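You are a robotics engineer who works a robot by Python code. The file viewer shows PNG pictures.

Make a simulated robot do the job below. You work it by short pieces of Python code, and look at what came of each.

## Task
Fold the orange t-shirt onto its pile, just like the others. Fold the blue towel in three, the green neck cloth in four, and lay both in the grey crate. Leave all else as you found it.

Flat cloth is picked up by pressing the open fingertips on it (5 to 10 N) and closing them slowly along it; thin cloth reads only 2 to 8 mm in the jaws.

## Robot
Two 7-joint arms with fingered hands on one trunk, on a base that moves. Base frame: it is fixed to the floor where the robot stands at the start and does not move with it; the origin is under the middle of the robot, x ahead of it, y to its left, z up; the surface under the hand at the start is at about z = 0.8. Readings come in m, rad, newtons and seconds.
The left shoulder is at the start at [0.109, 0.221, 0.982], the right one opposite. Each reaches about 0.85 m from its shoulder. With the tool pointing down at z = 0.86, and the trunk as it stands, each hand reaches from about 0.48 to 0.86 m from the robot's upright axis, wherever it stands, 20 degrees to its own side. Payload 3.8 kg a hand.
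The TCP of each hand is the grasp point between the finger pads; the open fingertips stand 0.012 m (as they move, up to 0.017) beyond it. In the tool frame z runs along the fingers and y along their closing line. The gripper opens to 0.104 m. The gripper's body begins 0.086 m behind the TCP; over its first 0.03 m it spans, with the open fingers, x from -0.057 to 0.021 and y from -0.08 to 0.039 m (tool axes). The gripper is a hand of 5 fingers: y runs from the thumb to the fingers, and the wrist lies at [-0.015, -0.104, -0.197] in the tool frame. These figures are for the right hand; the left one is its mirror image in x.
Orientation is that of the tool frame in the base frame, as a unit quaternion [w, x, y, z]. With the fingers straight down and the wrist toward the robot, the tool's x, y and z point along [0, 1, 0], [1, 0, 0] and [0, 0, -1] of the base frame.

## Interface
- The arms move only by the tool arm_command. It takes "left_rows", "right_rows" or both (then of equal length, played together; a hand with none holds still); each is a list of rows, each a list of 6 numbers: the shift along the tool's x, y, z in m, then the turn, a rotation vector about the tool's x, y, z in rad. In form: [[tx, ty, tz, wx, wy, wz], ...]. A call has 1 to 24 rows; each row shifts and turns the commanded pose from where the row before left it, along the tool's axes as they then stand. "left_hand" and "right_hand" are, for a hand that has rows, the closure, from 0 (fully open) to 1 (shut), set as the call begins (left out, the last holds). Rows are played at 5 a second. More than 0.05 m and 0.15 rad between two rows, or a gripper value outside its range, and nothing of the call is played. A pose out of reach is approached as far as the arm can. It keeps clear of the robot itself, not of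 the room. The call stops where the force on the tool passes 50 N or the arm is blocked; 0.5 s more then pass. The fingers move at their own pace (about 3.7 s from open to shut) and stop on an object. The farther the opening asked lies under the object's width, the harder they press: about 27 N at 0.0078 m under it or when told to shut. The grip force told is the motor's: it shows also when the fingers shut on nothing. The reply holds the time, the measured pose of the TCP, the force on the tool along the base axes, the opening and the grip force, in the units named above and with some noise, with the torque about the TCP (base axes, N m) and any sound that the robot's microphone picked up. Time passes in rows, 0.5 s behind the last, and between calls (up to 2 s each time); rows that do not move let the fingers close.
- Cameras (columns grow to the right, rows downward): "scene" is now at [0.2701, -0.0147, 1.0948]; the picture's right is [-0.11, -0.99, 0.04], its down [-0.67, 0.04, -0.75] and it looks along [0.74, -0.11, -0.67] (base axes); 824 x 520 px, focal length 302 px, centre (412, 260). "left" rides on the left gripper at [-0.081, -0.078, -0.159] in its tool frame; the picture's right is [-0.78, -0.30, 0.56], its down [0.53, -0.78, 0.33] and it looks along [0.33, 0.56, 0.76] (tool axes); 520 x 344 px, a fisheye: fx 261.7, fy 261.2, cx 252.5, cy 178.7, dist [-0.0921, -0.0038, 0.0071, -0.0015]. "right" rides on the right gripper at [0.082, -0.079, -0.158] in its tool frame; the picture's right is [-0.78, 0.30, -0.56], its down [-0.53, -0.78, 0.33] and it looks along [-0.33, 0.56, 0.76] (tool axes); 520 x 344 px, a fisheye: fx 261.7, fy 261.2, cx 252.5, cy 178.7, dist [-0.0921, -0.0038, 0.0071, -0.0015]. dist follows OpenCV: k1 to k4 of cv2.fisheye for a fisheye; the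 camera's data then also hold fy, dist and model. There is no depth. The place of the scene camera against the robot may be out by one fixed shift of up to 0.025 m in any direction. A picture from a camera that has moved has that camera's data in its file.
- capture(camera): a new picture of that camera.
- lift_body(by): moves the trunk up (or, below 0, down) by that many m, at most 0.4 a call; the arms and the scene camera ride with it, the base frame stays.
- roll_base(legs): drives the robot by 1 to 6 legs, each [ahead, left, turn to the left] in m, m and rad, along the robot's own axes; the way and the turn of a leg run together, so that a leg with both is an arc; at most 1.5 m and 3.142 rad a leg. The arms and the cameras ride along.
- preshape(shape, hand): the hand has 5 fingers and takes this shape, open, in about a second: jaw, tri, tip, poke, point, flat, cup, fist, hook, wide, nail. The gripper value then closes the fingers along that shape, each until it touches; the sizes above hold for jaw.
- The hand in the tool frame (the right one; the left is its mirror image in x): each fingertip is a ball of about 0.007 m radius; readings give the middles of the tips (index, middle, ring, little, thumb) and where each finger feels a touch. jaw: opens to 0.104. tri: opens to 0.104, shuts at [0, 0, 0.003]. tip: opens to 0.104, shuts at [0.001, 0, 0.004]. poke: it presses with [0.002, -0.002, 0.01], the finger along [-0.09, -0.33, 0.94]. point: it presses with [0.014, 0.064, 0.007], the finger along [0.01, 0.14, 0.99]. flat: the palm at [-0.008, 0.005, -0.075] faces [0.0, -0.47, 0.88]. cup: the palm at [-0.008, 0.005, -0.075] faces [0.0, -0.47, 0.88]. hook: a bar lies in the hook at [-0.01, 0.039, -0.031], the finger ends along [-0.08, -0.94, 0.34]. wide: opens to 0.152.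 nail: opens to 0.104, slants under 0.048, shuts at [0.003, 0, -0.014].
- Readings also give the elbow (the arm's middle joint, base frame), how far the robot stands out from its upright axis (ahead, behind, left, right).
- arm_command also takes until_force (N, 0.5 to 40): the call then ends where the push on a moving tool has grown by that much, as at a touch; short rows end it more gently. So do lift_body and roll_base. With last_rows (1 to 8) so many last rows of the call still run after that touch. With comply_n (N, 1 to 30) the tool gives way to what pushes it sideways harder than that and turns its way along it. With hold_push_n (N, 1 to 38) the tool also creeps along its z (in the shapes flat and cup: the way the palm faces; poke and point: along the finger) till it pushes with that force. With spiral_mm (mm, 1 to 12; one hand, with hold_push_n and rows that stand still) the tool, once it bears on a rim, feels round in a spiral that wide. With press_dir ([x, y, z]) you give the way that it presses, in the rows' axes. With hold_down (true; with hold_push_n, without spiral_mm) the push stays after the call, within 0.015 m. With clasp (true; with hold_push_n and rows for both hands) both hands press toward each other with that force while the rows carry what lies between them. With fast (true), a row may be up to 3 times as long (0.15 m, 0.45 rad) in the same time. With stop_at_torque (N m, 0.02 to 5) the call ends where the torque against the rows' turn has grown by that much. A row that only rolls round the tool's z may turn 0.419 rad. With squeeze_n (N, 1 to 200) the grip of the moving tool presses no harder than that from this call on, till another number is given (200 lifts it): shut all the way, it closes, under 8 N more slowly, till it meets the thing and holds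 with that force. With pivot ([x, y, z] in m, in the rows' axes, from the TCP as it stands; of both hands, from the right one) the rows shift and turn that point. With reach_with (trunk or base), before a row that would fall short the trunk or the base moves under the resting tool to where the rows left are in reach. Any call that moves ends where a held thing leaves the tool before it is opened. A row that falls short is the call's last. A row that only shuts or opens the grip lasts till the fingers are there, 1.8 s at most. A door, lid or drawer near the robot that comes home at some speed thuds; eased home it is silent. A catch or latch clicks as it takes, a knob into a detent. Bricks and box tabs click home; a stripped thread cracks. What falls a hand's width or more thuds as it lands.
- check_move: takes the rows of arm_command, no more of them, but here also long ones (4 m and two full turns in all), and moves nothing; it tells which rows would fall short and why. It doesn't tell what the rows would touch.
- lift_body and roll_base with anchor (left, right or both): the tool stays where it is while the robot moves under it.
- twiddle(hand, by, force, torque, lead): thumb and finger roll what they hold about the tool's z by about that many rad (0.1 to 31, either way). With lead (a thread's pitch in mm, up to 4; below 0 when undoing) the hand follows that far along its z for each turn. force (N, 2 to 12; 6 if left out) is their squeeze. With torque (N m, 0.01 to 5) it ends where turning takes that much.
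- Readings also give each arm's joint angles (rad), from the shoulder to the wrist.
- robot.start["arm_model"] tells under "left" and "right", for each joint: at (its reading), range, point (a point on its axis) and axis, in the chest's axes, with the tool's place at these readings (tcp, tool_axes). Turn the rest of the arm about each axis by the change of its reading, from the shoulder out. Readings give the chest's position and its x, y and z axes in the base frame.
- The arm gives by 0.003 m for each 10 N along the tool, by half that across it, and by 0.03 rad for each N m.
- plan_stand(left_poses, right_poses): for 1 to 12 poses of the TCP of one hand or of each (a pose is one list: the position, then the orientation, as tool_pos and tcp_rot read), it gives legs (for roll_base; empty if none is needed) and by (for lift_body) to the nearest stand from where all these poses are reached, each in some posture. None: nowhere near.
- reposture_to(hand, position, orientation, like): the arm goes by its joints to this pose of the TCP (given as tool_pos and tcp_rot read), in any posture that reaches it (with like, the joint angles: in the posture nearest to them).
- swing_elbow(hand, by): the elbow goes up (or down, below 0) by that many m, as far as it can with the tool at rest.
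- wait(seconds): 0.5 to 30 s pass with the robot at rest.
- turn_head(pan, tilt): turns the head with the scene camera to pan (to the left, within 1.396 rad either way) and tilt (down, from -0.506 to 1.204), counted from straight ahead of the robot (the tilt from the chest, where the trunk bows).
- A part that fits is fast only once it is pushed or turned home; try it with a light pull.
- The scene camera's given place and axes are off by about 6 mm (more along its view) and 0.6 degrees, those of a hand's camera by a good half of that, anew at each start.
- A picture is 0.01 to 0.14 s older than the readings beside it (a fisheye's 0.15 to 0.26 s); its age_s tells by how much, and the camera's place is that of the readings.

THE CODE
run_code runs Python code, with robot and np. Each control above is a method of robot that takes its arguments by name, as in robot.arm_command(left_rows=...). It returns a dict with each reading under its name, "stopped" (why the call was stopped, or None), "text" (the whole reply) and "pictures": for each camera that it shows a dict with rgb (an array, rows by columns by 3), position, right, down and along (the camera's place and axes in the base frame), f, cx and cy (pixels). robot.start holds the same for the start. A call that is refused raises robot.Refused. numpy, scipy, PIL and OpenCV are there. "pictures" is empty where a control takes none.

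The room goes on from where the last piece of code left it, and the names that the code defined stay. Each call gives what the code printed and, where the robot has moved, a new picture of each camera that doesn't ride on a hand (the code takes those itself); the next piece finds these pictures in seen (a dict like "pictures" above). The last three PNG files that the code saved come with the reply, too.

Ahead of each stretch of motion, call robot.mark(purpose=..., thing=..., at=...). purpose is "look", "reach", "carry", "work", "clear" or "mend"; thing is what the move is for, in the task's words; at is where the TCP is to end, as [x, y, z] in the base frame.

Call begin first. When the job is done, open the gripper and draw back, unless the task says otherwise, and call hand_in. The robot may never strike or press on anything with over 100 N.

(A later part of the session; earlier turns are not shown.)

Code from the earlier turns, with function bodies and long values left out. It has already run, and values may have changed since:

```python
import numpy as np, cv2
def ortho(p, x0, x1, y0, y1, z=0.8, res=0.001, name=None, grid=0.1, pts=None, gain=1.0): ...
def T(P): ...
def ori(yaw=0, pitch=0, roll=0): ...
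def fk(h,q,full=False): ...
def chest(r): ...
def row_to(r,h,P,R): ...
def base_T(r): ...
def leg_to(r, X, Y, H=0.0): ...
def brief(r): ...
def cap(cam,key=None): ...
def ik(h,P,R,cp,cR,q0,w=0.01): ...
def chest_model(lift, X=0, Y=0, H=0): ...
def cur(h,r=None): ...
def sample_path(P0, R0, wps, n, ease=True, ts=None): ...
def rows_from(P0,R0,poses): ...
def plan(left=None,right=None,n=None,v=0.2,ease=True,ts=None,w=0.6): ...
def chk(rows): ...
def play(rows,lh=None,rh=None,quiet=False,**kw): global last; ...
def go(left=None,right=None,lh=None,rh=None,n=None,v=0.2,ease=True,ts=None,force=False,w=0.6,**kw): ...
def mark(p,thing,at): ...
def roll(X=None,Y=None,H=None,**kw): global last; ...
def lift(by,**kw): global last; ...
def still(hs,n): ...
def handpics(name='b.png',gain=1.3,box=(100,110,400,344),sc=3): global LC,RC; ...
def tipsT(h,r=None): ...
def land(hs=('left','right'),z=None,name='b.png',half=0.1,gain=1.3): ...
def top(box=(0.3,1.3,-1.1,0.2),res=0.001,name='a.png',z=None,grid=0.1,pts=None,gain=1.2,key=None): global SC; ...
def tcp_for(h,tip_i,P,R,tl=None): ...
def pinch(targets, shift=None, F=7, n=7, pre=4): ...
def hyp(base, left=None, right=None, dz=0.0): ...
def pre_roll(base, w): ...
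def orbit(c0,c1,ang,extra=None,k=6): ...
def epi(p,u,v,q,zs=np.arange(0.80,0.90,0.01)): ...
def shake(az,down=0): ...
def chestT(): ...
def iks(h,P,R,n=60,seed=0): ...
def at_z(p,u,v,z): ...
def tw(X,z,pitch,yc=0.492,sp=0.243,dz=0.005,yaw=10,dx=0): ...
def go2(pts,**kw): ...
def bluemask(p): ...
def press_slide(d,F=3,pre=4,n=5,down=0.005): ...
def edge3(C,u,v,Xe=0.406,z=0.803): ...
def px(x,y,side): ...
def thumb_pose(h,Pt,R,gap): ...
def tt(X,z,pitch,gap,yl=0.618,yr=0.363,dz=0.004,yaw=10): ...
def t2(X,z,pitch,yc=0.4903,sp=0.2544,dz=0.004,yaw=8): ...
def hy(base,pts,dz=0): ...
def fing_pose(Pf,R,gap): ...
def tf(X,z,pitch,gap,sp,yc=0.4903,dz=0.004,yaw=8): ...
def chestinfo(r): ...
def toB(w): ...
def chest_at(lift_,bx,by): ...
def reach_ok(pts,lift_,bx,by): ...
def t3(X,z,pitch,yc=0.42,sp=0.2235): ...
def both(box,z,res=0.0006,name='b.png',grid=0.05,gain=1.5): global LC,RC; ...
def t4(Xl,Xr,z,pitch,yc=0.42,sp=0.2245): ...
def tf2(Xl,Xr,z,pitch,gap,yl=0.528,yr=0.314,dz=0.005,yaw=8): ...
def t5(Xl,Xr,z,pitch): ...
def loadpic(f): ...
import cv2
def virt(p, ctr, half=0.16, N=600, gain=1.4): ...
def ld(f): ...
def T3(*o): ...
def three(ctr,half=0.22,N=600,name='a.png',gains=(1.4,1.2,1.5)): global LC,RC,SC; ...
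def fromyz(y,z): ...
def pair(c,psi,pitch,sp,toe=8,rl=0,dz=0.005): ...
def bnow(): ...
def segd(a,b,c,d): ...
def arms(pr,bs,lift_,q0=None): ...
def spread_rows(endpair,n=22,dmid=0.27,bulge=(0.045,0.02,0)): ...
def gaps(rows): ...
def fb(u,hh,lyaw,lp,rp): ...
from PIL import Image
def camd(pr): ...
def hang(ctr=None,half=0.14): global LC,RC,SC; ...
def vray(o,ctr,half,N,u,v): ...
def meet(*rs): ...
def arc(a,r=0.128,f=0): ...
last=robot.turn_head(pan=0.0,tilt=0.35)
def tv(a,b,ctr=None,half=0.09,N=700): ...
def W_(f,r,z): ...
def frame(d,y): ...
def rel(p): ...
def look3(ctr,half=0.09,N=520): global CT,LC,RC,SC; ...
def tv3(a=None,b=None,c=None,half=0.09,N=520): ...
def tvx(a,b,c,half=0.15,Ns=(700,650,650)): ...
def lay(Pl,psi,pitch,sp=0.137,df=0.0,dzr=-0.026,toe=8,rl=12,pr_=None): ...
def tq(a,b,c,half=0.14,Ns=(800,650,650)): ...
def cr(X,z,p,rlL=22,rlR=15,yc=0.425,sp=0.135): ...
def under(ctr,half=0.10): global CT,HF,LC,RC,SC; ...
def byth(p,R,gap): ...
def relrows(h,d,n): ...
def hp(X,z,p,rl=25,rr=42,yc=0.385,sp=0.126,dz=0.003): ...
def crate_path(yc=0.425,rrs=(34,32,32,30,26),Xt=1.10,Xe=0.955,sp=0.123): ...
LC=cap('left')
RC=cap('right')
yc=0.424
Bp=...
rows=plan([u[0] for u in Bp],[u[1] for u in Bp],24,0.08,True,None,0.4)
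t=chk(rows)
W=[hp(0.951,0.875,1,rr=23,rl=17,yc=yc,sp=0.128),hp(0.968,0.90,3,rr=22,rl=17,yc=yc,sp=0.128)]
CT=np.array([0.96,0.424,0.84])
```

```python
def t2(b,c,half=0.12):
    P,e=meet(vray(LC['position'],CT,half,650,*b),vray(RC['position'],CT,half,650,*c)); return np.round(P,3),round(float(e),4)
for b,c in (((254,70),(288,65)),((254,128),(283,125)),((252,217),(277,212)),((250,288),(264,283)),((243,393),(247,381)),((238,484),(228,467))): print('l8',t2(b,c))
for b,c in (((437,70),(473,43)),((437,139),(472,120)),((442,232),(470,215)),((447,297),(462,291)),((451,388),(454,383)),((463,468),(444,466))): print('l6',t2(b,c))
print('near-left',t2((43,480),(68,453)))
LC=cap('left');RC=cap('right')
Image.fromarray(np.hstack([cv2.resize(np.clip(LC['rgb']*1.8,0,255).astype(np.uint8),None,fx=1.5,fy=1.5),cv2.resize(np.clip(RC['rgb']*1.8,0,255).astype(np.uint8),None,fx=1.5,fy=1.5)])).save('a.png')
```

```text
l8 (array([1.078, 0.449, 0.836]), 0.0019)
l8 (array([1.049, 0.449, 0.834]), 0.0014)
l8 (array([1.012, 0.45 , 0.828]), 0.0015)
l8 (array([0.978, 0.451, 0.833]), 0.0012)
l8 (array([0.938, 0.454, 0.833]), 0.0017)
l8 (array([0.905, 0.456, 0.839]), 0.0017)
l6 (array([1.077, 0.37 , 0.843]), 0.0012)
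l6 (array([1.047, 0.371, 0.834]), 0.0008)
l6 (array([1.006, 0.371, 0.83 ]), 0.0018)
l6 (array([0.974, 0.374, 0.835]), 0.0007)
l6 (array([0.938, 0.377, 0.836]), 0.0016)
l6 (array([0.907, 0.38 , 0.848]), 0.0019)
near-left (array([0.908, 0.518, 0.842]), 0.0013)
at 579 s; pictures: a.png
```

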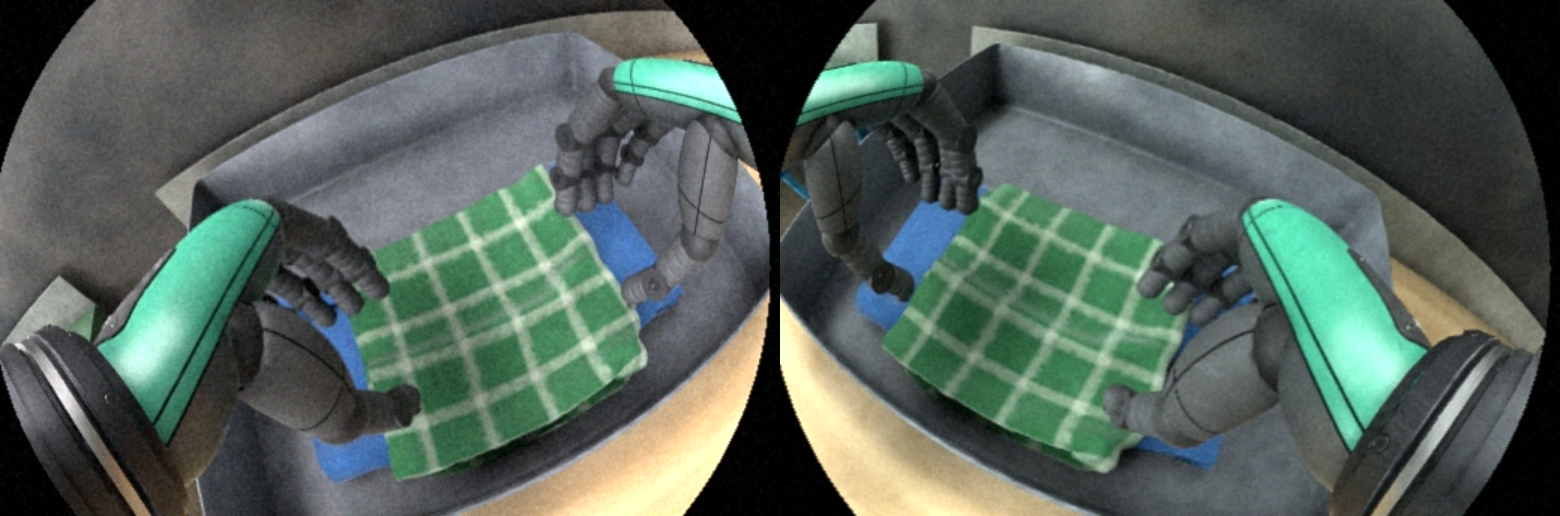

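```python
mark('clear','green neck cloth',[0.97,0.58,1.02])
W=[hp(0.975,0.95,10,rr=22,rl=17,yc=yc,sp=0.19),hp(0.985,1.02,18,rr=18,rl=15,yc=yc,sp=0.32)]
go2(W,v=0.14,lh=0.0,rh=0.0)
both((0.86,1.18,0.24,0.62),0.82,res=0.0005,gain=1.8)
SC=cap('scene'); ortho(SC,0.80,1.28,0.12,0.68,z=0.817,res=0.0007,name='a.png',grid=0.05,gain=1.3)
```

```text
t 581.3 stopped: None base [0.2268 0.4171 0.0029] chest [0.2549 0.4154 1.0995] bow 0.202 trunk [-0.175, 0.282]
  left [0.9878 0.5844 1.0202] F [ 0.6728 -0.2595  0.    ] gap 0.1014 grip 0.0 q [2.171, 0.618, -2.004, 1.21, 1.539, -0.571, 0.78]
  right [0.9833 0.2639 1.0227] F [-0.023   1.0195 -0.1   ] gap 0.0998 grip 0.0 q [2.258, 0.597, -2.149, 1.25, 1.639, -0.476, 0.84]
  > left joints allow a turn about the tool's z of: [1.047, -1.396]
  > right joints allow a turn about the tool's z of: [1.396, -0.175]
at 581 s; pictures: scene, b.png, a.png
```

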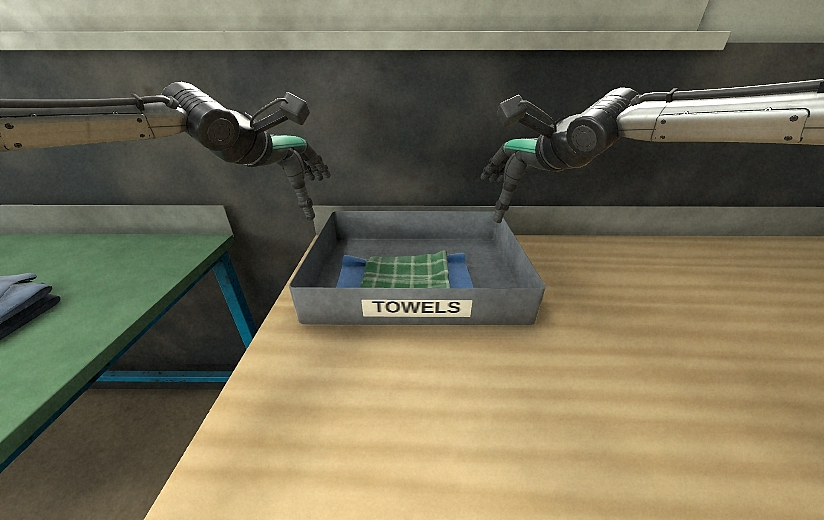

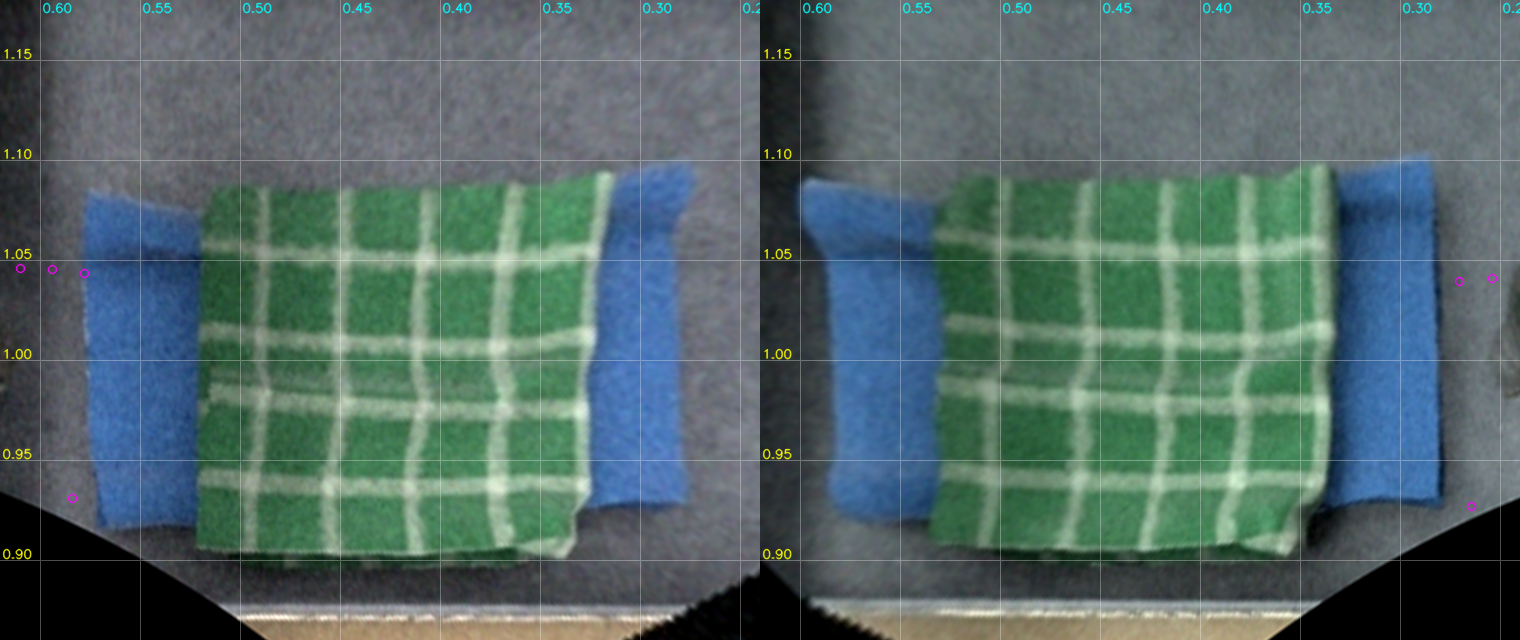

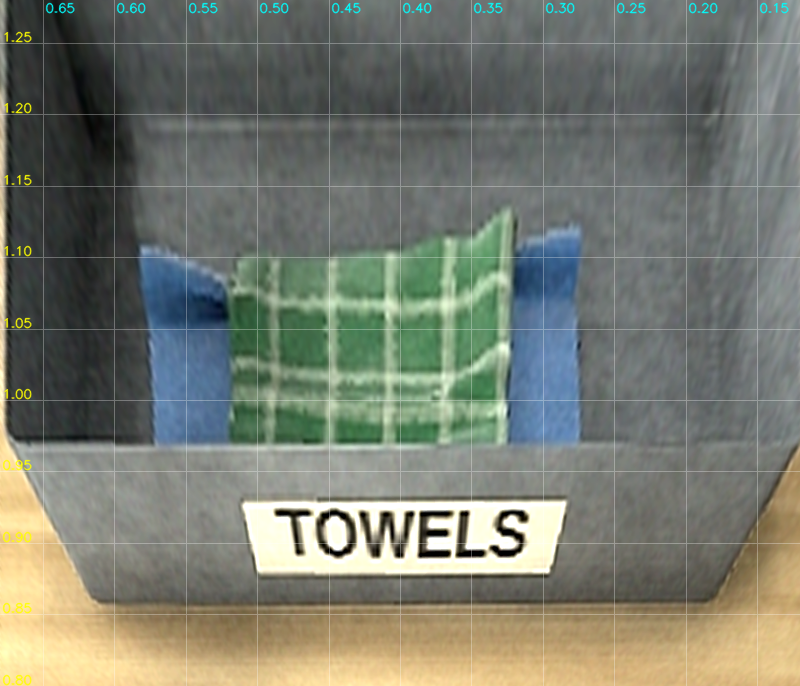

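```python
LC=cap('left');RC=cap('right');SC=cap('scene')
ims=[]
for ctr in ([1.06,0.555,0.825],[1.07,0.305,0.825]):
    ims.append(np.hstack([virt(SC,ctr,0.06,450,1.6),virt(LC,ctr,0.06,450,2.2),virt(RC,ctr,0.06,450,2.2)]))
Image.fromarray(np.vstack(ims)).save('a.png')
```

```text
at 581 s; pictures: a.png
```

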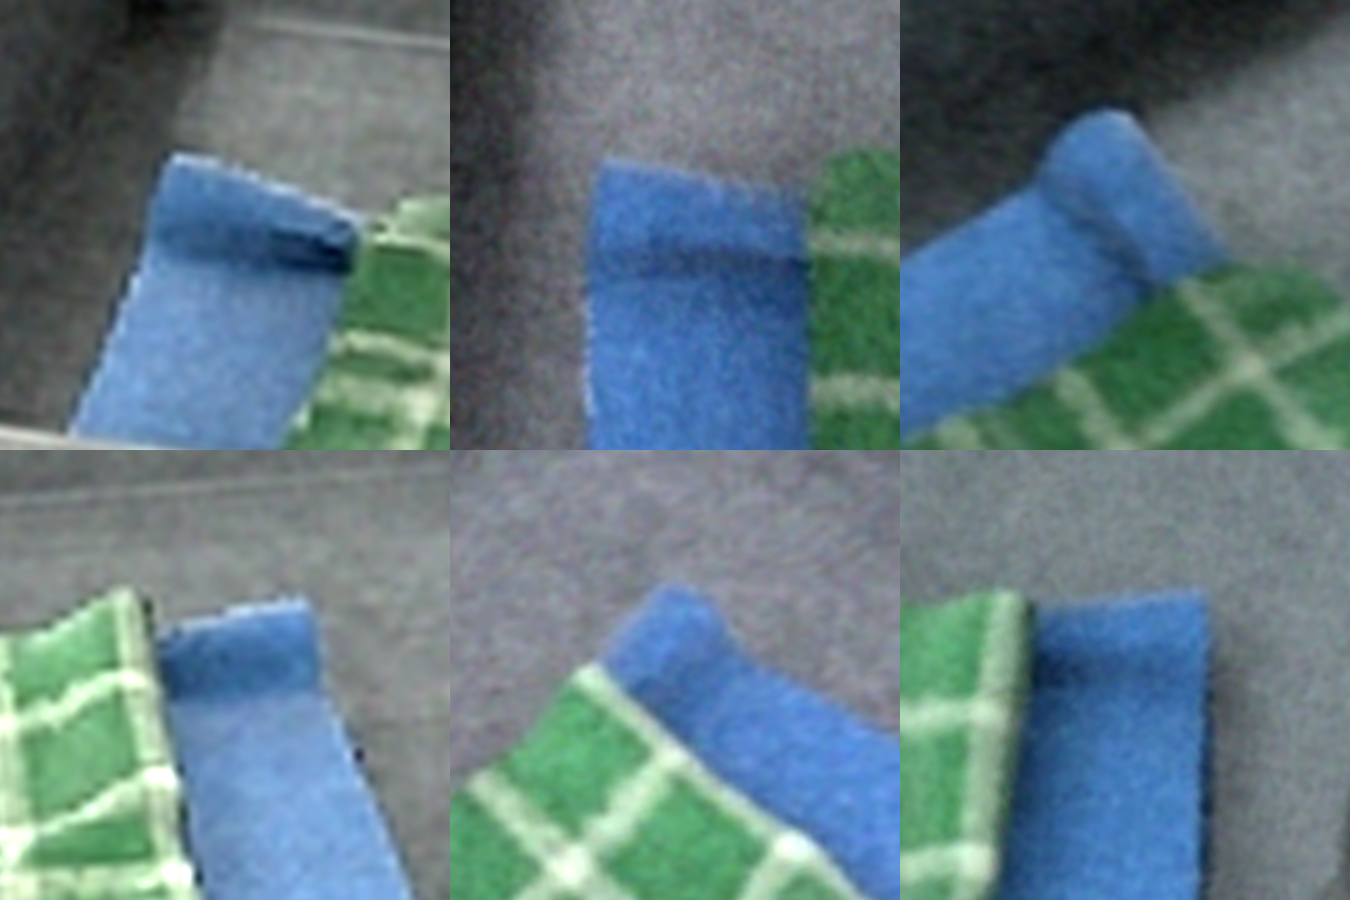

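```python
def t3(ctr,a,b,c):
    P,e=meet(*[vray(C['position'],ctr,0.06,450,*p) for C,p in zip((SC,LC,RC),(a,b,c)) if p is not None]); return np.round(P,3),round(float(e),4)
cL=[1.06,0.555,0.825]; cR=[1.07,0.305,0.825]
print('crest L end',t3(cL,(174,157),(152,168),(205,112)))
print('valley L end',t3(cL,(143,255),(138,280),(135,182)))
print('valley at cloth',t3(cL,(350,274),(355,272),(252,295)))
print('crest at cloth',t3(cL,(358,226),(356,205),(315,262)))
print('crest R end',t3(cR,(303,148),(230,140),(305,155)))
print('valley R end',t3(cR,(320,243),(290,205),(308,225)))
def bytip(p,R): return (np.array(p)-R.apply([-0.014,0.064,0.007]),R)
for p,r,y in ((4,0,0),(4,10,0),(0,0,10),(6,-5,15),(8,10,0)):
    R=ori(y,p,r); W=[bytip([1.04,0.54,0.86],R),bytip([1.04,0.54,0.82],R),bytip([1.07,0.54,0.82],R),bytip([1.095,0.54,0.82],R)]
    print(p,r,y,hyp(bnow(),W,None)[:150])
```

```text
crest L end (array([1.067, 0.573, 0.843]), 0.0041)
valley L end (array([1.045, 0.577, 0.825]), 0.0054)
valley at cloth (array([1.044, 0.521, 0.83 ]), 0.0056)
crest at cloth (array([1.063, 0.521, 0.831]), 0.0042)
crest R end (array([1.086, 0.284, 0.835]), 0.0035)
valley R end (array([1.071, 0.281, 0.817]), 0.0054)
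4 0 0 left hand would fall short: row 4 (row 4: the arm is stretched; short by 0.005 m and 0.0 rad; the last pose is in reach with the trunk moved by -0.15 
4 10 0 left hand would fall short: row 4 (row 4: the arm is stretched; short by 0.01 m and 0.0 rad; the last pose is in reach with the trunk moved by -0.15 m
0 0 10 left hand would fall short: row 4 (row 4: the arm is stretched; short by 0.019 m and 0.0 rad; the last pose is in reach with the trunk moved by -0.05 
6 -5 15 every row is in reach
8 10 0 every row is in reach
at 581 s; pictures: scene
```

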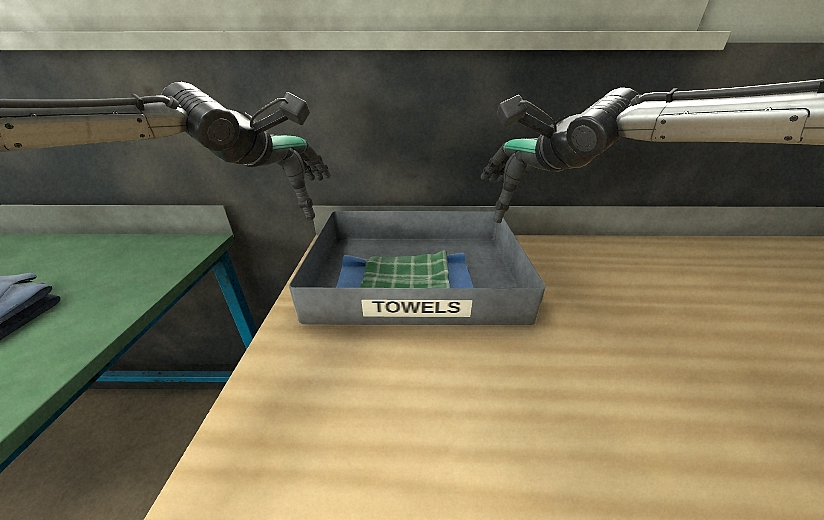

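```python
RPt=ori(0,7,10)
mark('mend','blue towel',bytip([1.095,0.541,0.824],RPt)[0])
last=robot.preshape(shape='point',hand='left')
P,R=cur('left'); print(np.round(R.inv().apply(np.array(tipsT('left'))-P),3))
go(left=[bytip([1.035,0.548,0.93],ori(0,9,2)),bytip([1.032,0.542,0.86],RPt)],v=0.12,quiet=True)
print(cur('left')[0],np.round(tipsT('left'),3),T(last['left_wrist_force']))
LC=cap('left');RC=cap('right');SC=cap('scene'); ctr=[1.02,0.555,0.84]
Image.fromarray(np.hstack([virt(SC,ctr,0.12,520,1.5),virt(LC,ctr,0.12,520,2.0),virt(RC,ctr,0.12,520,2.0)])).save('a.png')
```

```text
[[-0.014  0.062 -0.   ]
 [ 0.009 -0.007 -0.054]
 [ 0.025 -0.009 -0.06 ]
 [ 0.037 -0.01  -0.062]
 [-0.019  0.034 -0.027]]
[0.9684 0.555  0.8613] [[1.03  0.541 0.867]
 [0.954 0.555 0.918]
 [0.951 0.569 0.927]
 [0.95  0.58  0.932]
 [0.996 0.533 0.888]] [ 0.7164 -0.4547  0.1   ]
at 585 s; pictures: scene, a.png
```

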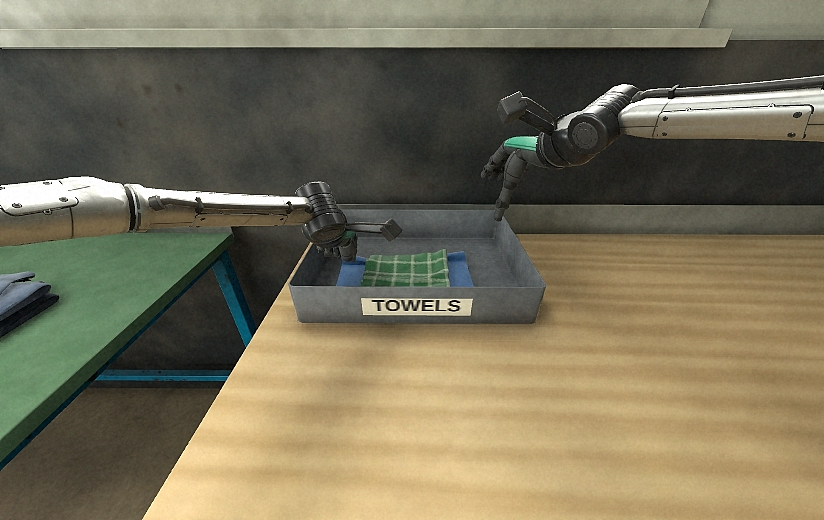

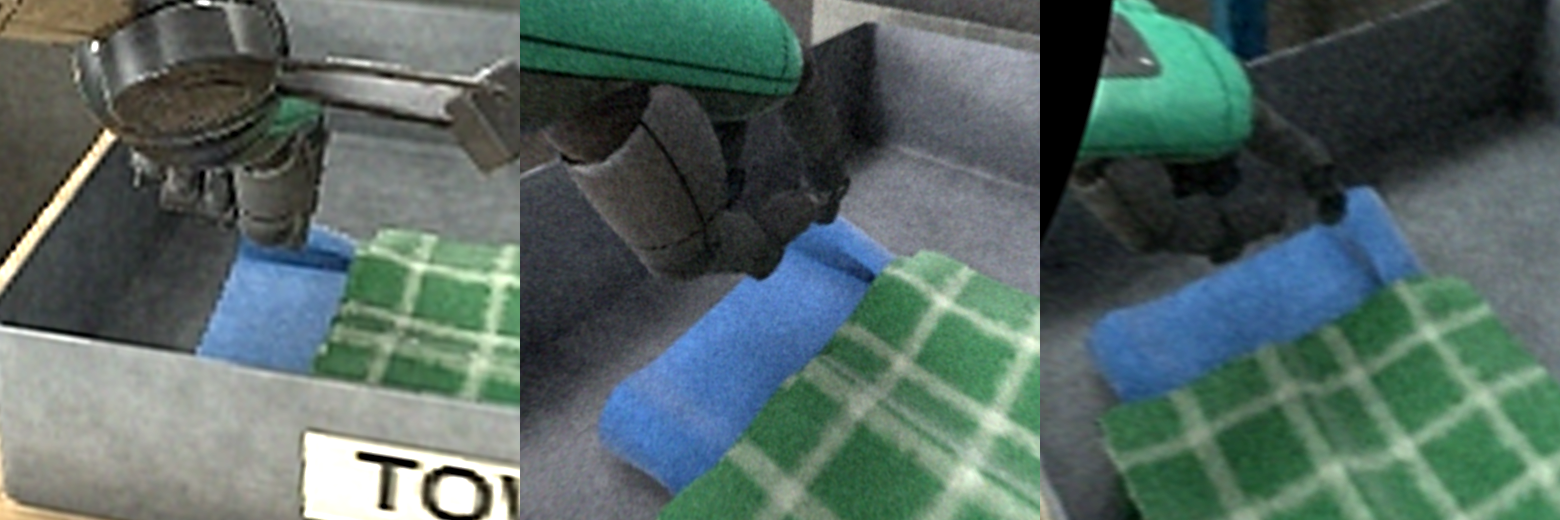

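```python
go(left=[bytip([1.032,0.543,0.822],RPt)],n=6,quiet=True,until_force=3)
print(last['stopped'],np.round(tipsT('left')[0],3),T(last['left_wrist_force']))
if last['stopped'] is None:
    go(left=[bytip([1.07,0.543,0.823],RPt),bytip([1.096,0.543,0.822],ori(0,9,8))],n=10,quiet=True)
    print(last['stopped'],np.round(tipsT('left')[0],3),T(last['left_wrist_force']))
LC=cap('left');RC=cap('right');SC=cap('scene'); ctr=[1.05,0.50,0.83]
Image.fromarray(np.hstack([virt(SC,ctr,0.12,520,1.5),virt(LC,ctr,0.12,520,2.0),virt(RC,ctr,0.12,520,2.0)])).save('a.png')
ortho(RC,0.86,1.18,0.24,0.62,z=0.825,res=0.0005,name='b.png',grid=0.05,gain=1.8)
```

```text
None [1.029 0.542 0.829] [ 0.5213 -0.4983  0.2   ]
None [1.093 0.542 0.829] [ 0.5213 -0.4983  0.2   ]
at 590 s; pictures: scene, a.png, b.png
```

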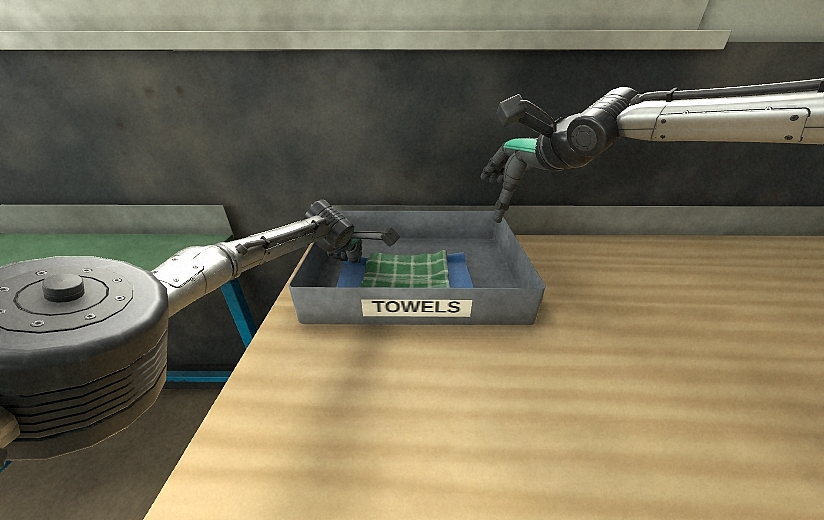

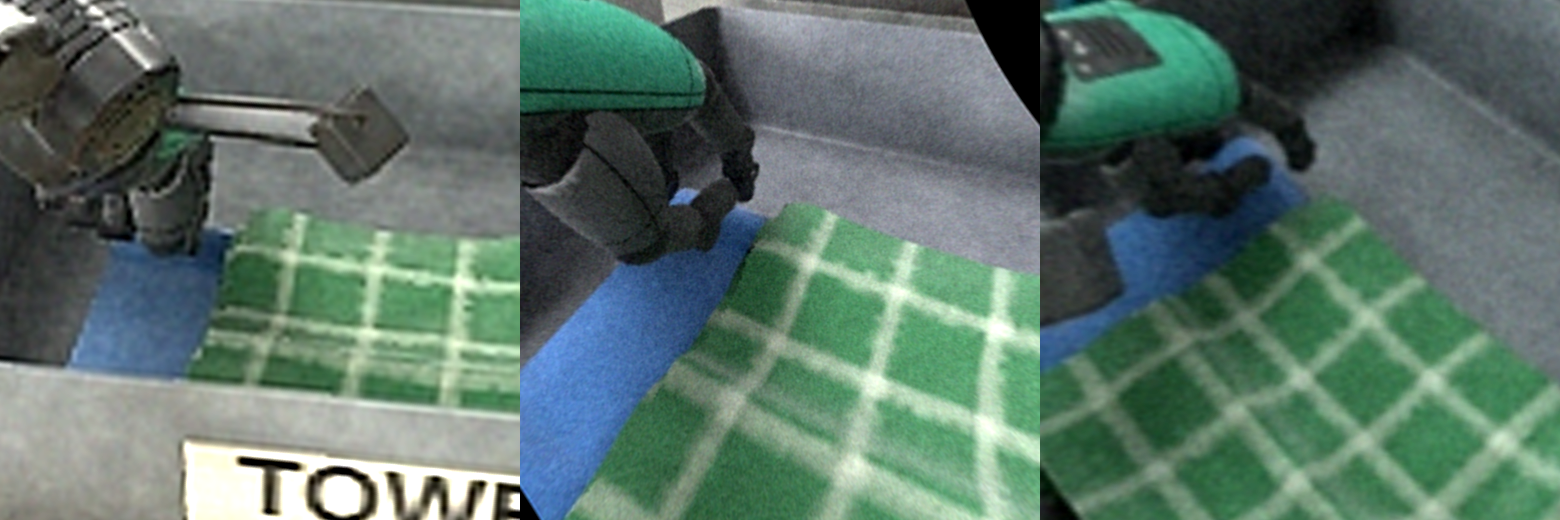

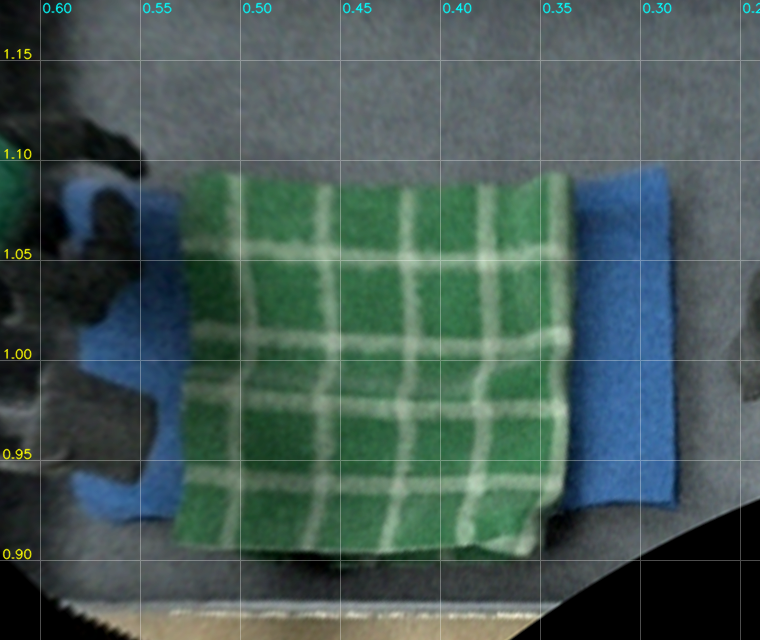

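```python
mark('clear','blue towel',[1.0,0.58,0.96])
go(left=[bytip([1.096,0.545,0.86],ori(0,10,6)),bytip([1.07,0.565,0.95],ori(0,14,-8))],v=0.1,quiet=True)
LC=cap('left');RC=cap('right');SC=cap('scene'); ctr=[1.05,0.47,0.83]
Image.fromarray(np.hstack([virt(SC,ctr,0.14,520,1.5),virt(LC,ctr,0.14,520,2.0),virt(RC,ctr,0.14,520,2.0)])).save('a.png')
both((0.86,1.18,0.24,0.62),0.825,res=0.0005,gain=1.8)
```

```text
at 593 s; pictures: scene, a.png, b.png
```

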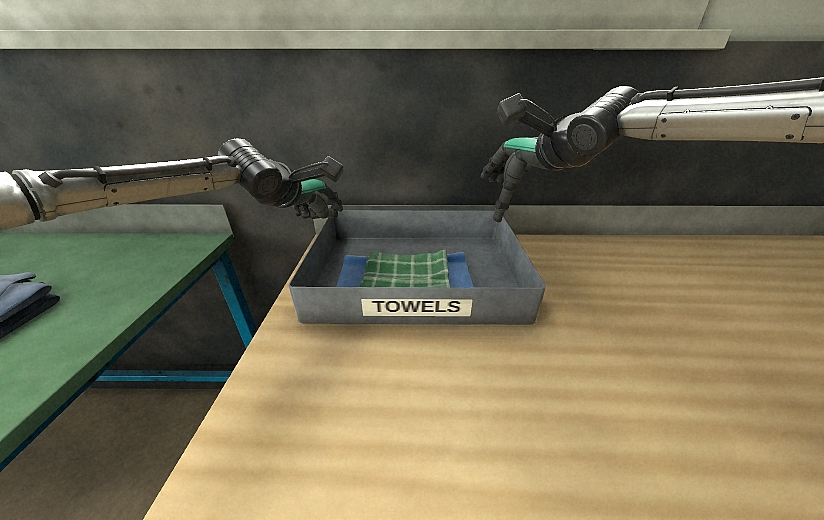

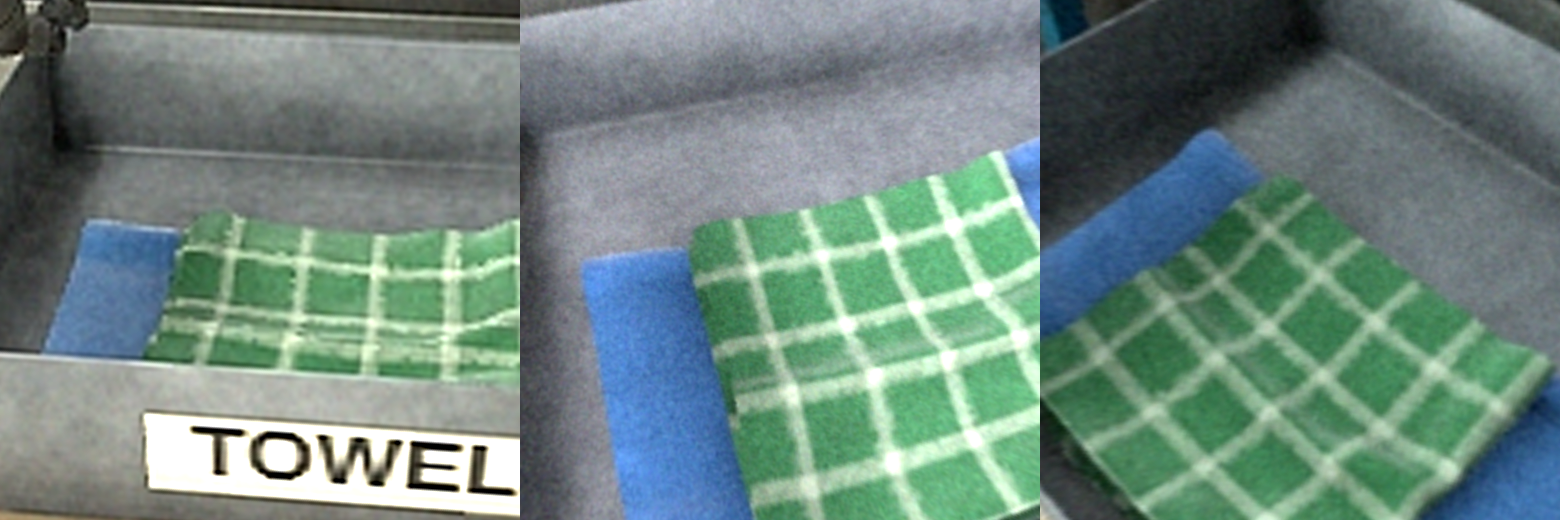

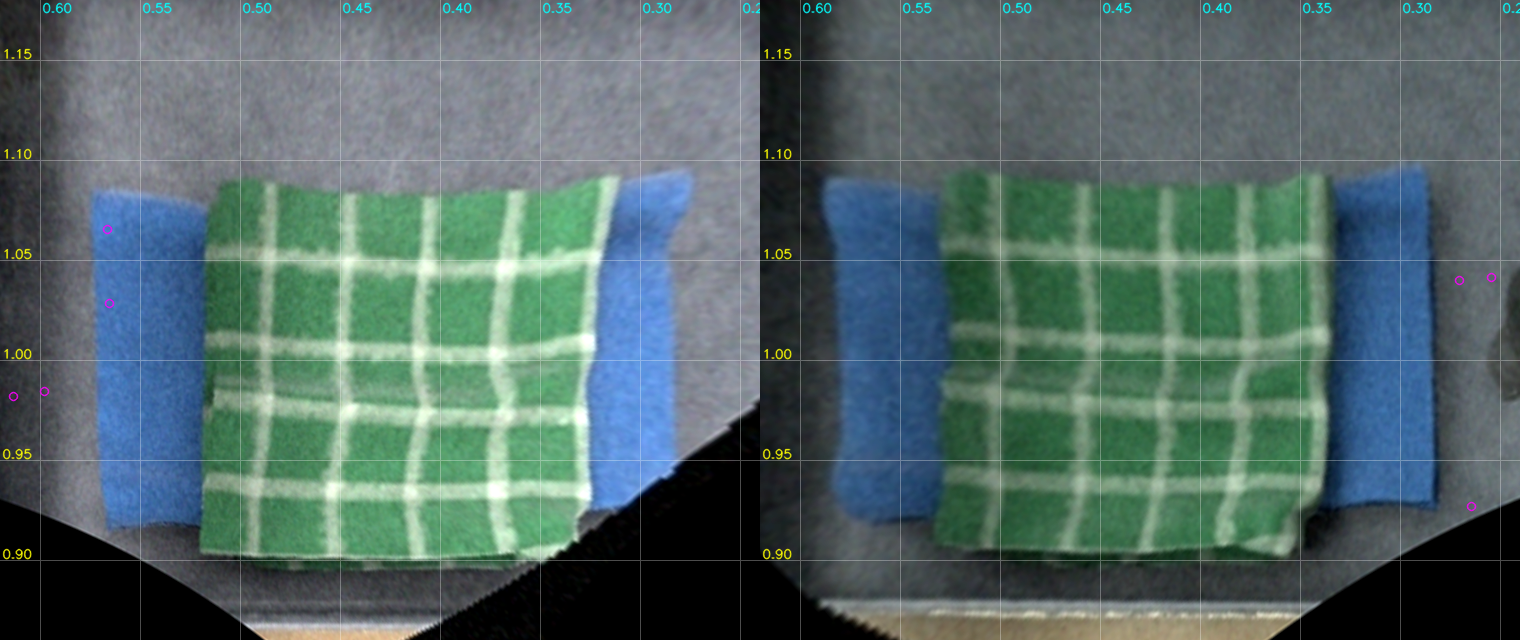

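```python
def fo(C,px,off=0):
    # ortho pixel (z=.825 plane, res .0005, X0=1.18, Y0=.62) -> ray
    P=np.array([1.18-px[1]*0.0005,0.62-(px[0]-off)*0.0005,0.825]); d=P-C['position']; return C['position'],d/np.linalg.norm(d)
pts={'9 far':((271,183),(995,175)),'9 x1':((268,255),(1000,247)),'9 x2':((266,343),(1008,334)),'8 far':((349,194),(1084,184)),'8 x1':((346,261),(1085,252)),'8 x2':((343,350),(1089,341)),
'7 far':((431,197),(1167,188)),'7 x1':((426,268),(1168,259)),'7 x2':((419,353),(1171,345)),'6 far':((516,191),(1245,185)),'6 x1':((508,268),(1246,259)),'6 x2':((498,354),(1248,346)),'towel FL':((92,191),(824,179)),'towel FR':((690,172),(1421,166)),'towel NL':((107,526),(850,519))}
for k,(a,b) in pts.items():
    P,e=meet(fo(LC,a),fo(RC,b,760)); print(k,np.round(P,3),round(e,4))
```

```text
9 far [1.075 0.488 0.846] 0.0025
9 x1 [1.044 0.488 0.842] 0.0022
9 x2 [1.006 0.488 0.836] 0.0022
8 far [1.075 0.45  0.84 ] 0.0026
8 x1 [1.044 0.45  0.838] 0.0023
8 x2 [1.003 0.451 0.834] 0.0021
7 far [1.074 0.41  0.839] 0.0024
7 x1 [1.042 0.411 0.836] 0.0022
7 x2 [1.003 0.412 0.83 ] 0.0019
6 far [1.073 0.372 0.843] 0.0019
6 x1 [1.041 0.373 0.838] 0.0023
6 x2 [1.002 0.374 0.831] 0.0019
towel FL [1.076 0.571 0.842] 0.0031
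towel FR [1.084 0.289 0.841] 0.0019
towel NL [0.917 0.564 0.838] 0.0014
at 593 s; pictures: none, as the robot has not moved
```

```python
mark('clear','grey crate',[0.66,0.58,0.96])
last=robot.preshape(shape='jaw',hand='left')
roll(X=-0.13,Y=0.415,H=0.0)
mark('look','orange t-shirt',cur('right')[0])
last=robot.turn_head(pan=-0.55,tilt=0.30)
SC=cap('scene')
Image.fromarray(np.hstack([virt(SC,[1.02,0.41,0.84],0.28,650,1.2),virt(SC,[0.78,-0.82,0.83],0.32,650,1.2)])).save('a.png')
print(last['left_finger_gap'],last['right_finger_gap'],cur('left')[0],cur('right')[0])
```

```text
t 596.1 stopped: None base [-0.1291  0.4143 -0.0061] chest [-0.1016  0.4138  1.0986] bow 0.2 trunk [-0.174, 0.282]
  left [0.6503 0.5743 0.9405] F [ 0.4455 -0.6177  0.3   ] gap 0.0982 grip 0.0 q [1.977, 0.517, -1.913, 1.079, 1.337, -0.628, 0.822]
  right [0.6259 0.2579 1.0252] F [-0.7704  0.2377  0.2   ] gap 0.0998 grip 0.0 q [2.262, 0.597, -2.15, 1.251, 1.637, -0.476, 0.843]
0.0982 0.0998 [0.6532 0.5739 0.9383] [0.6294 0.2578 1.0228]
at 598 s; pictures: scene, a.png
```

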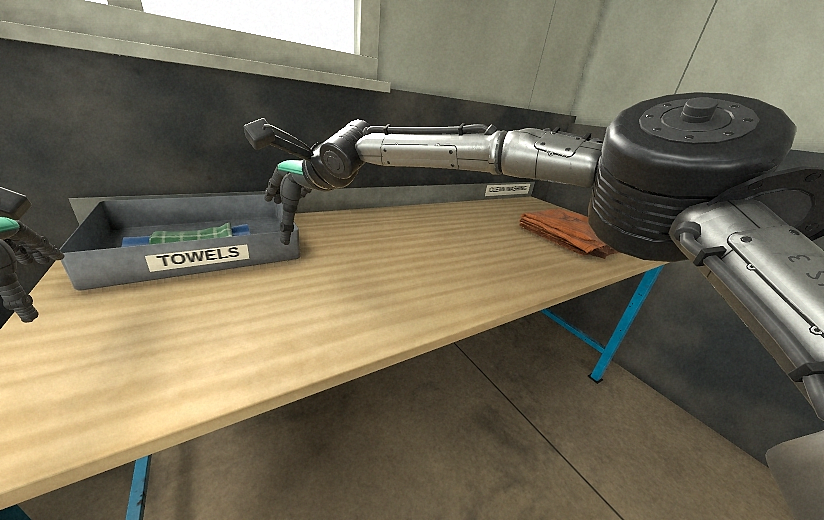

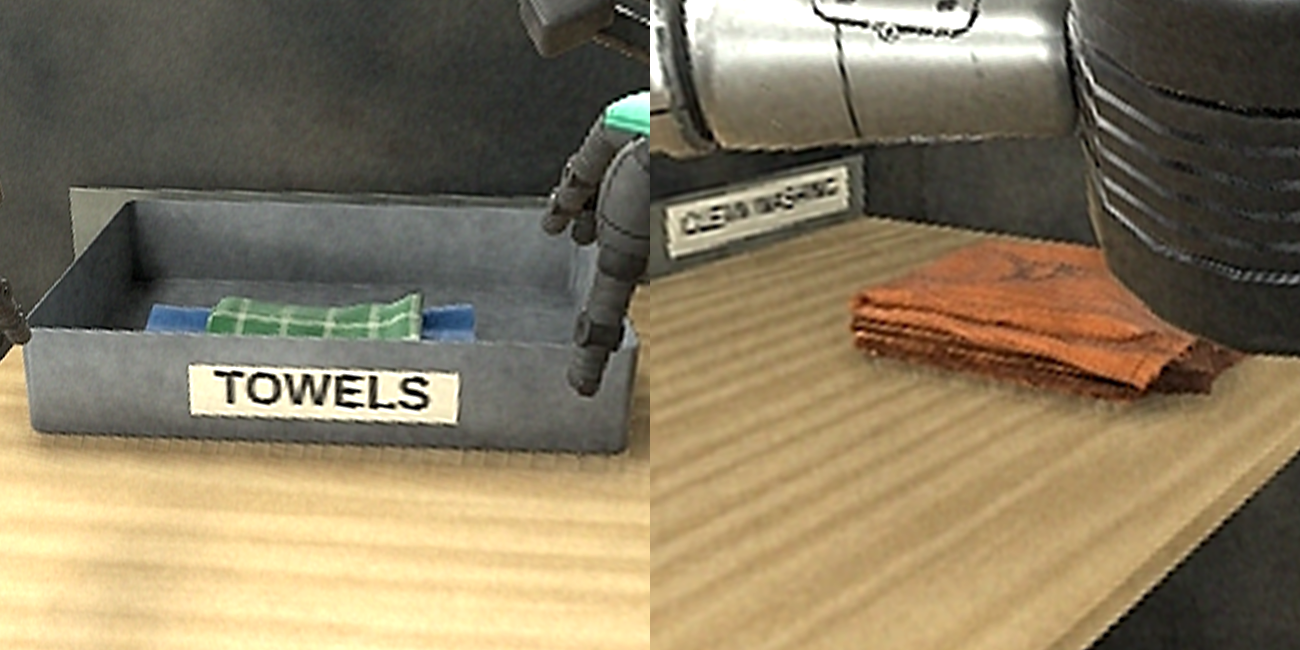

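Request:
hand_in()

```text
Handed in.
```

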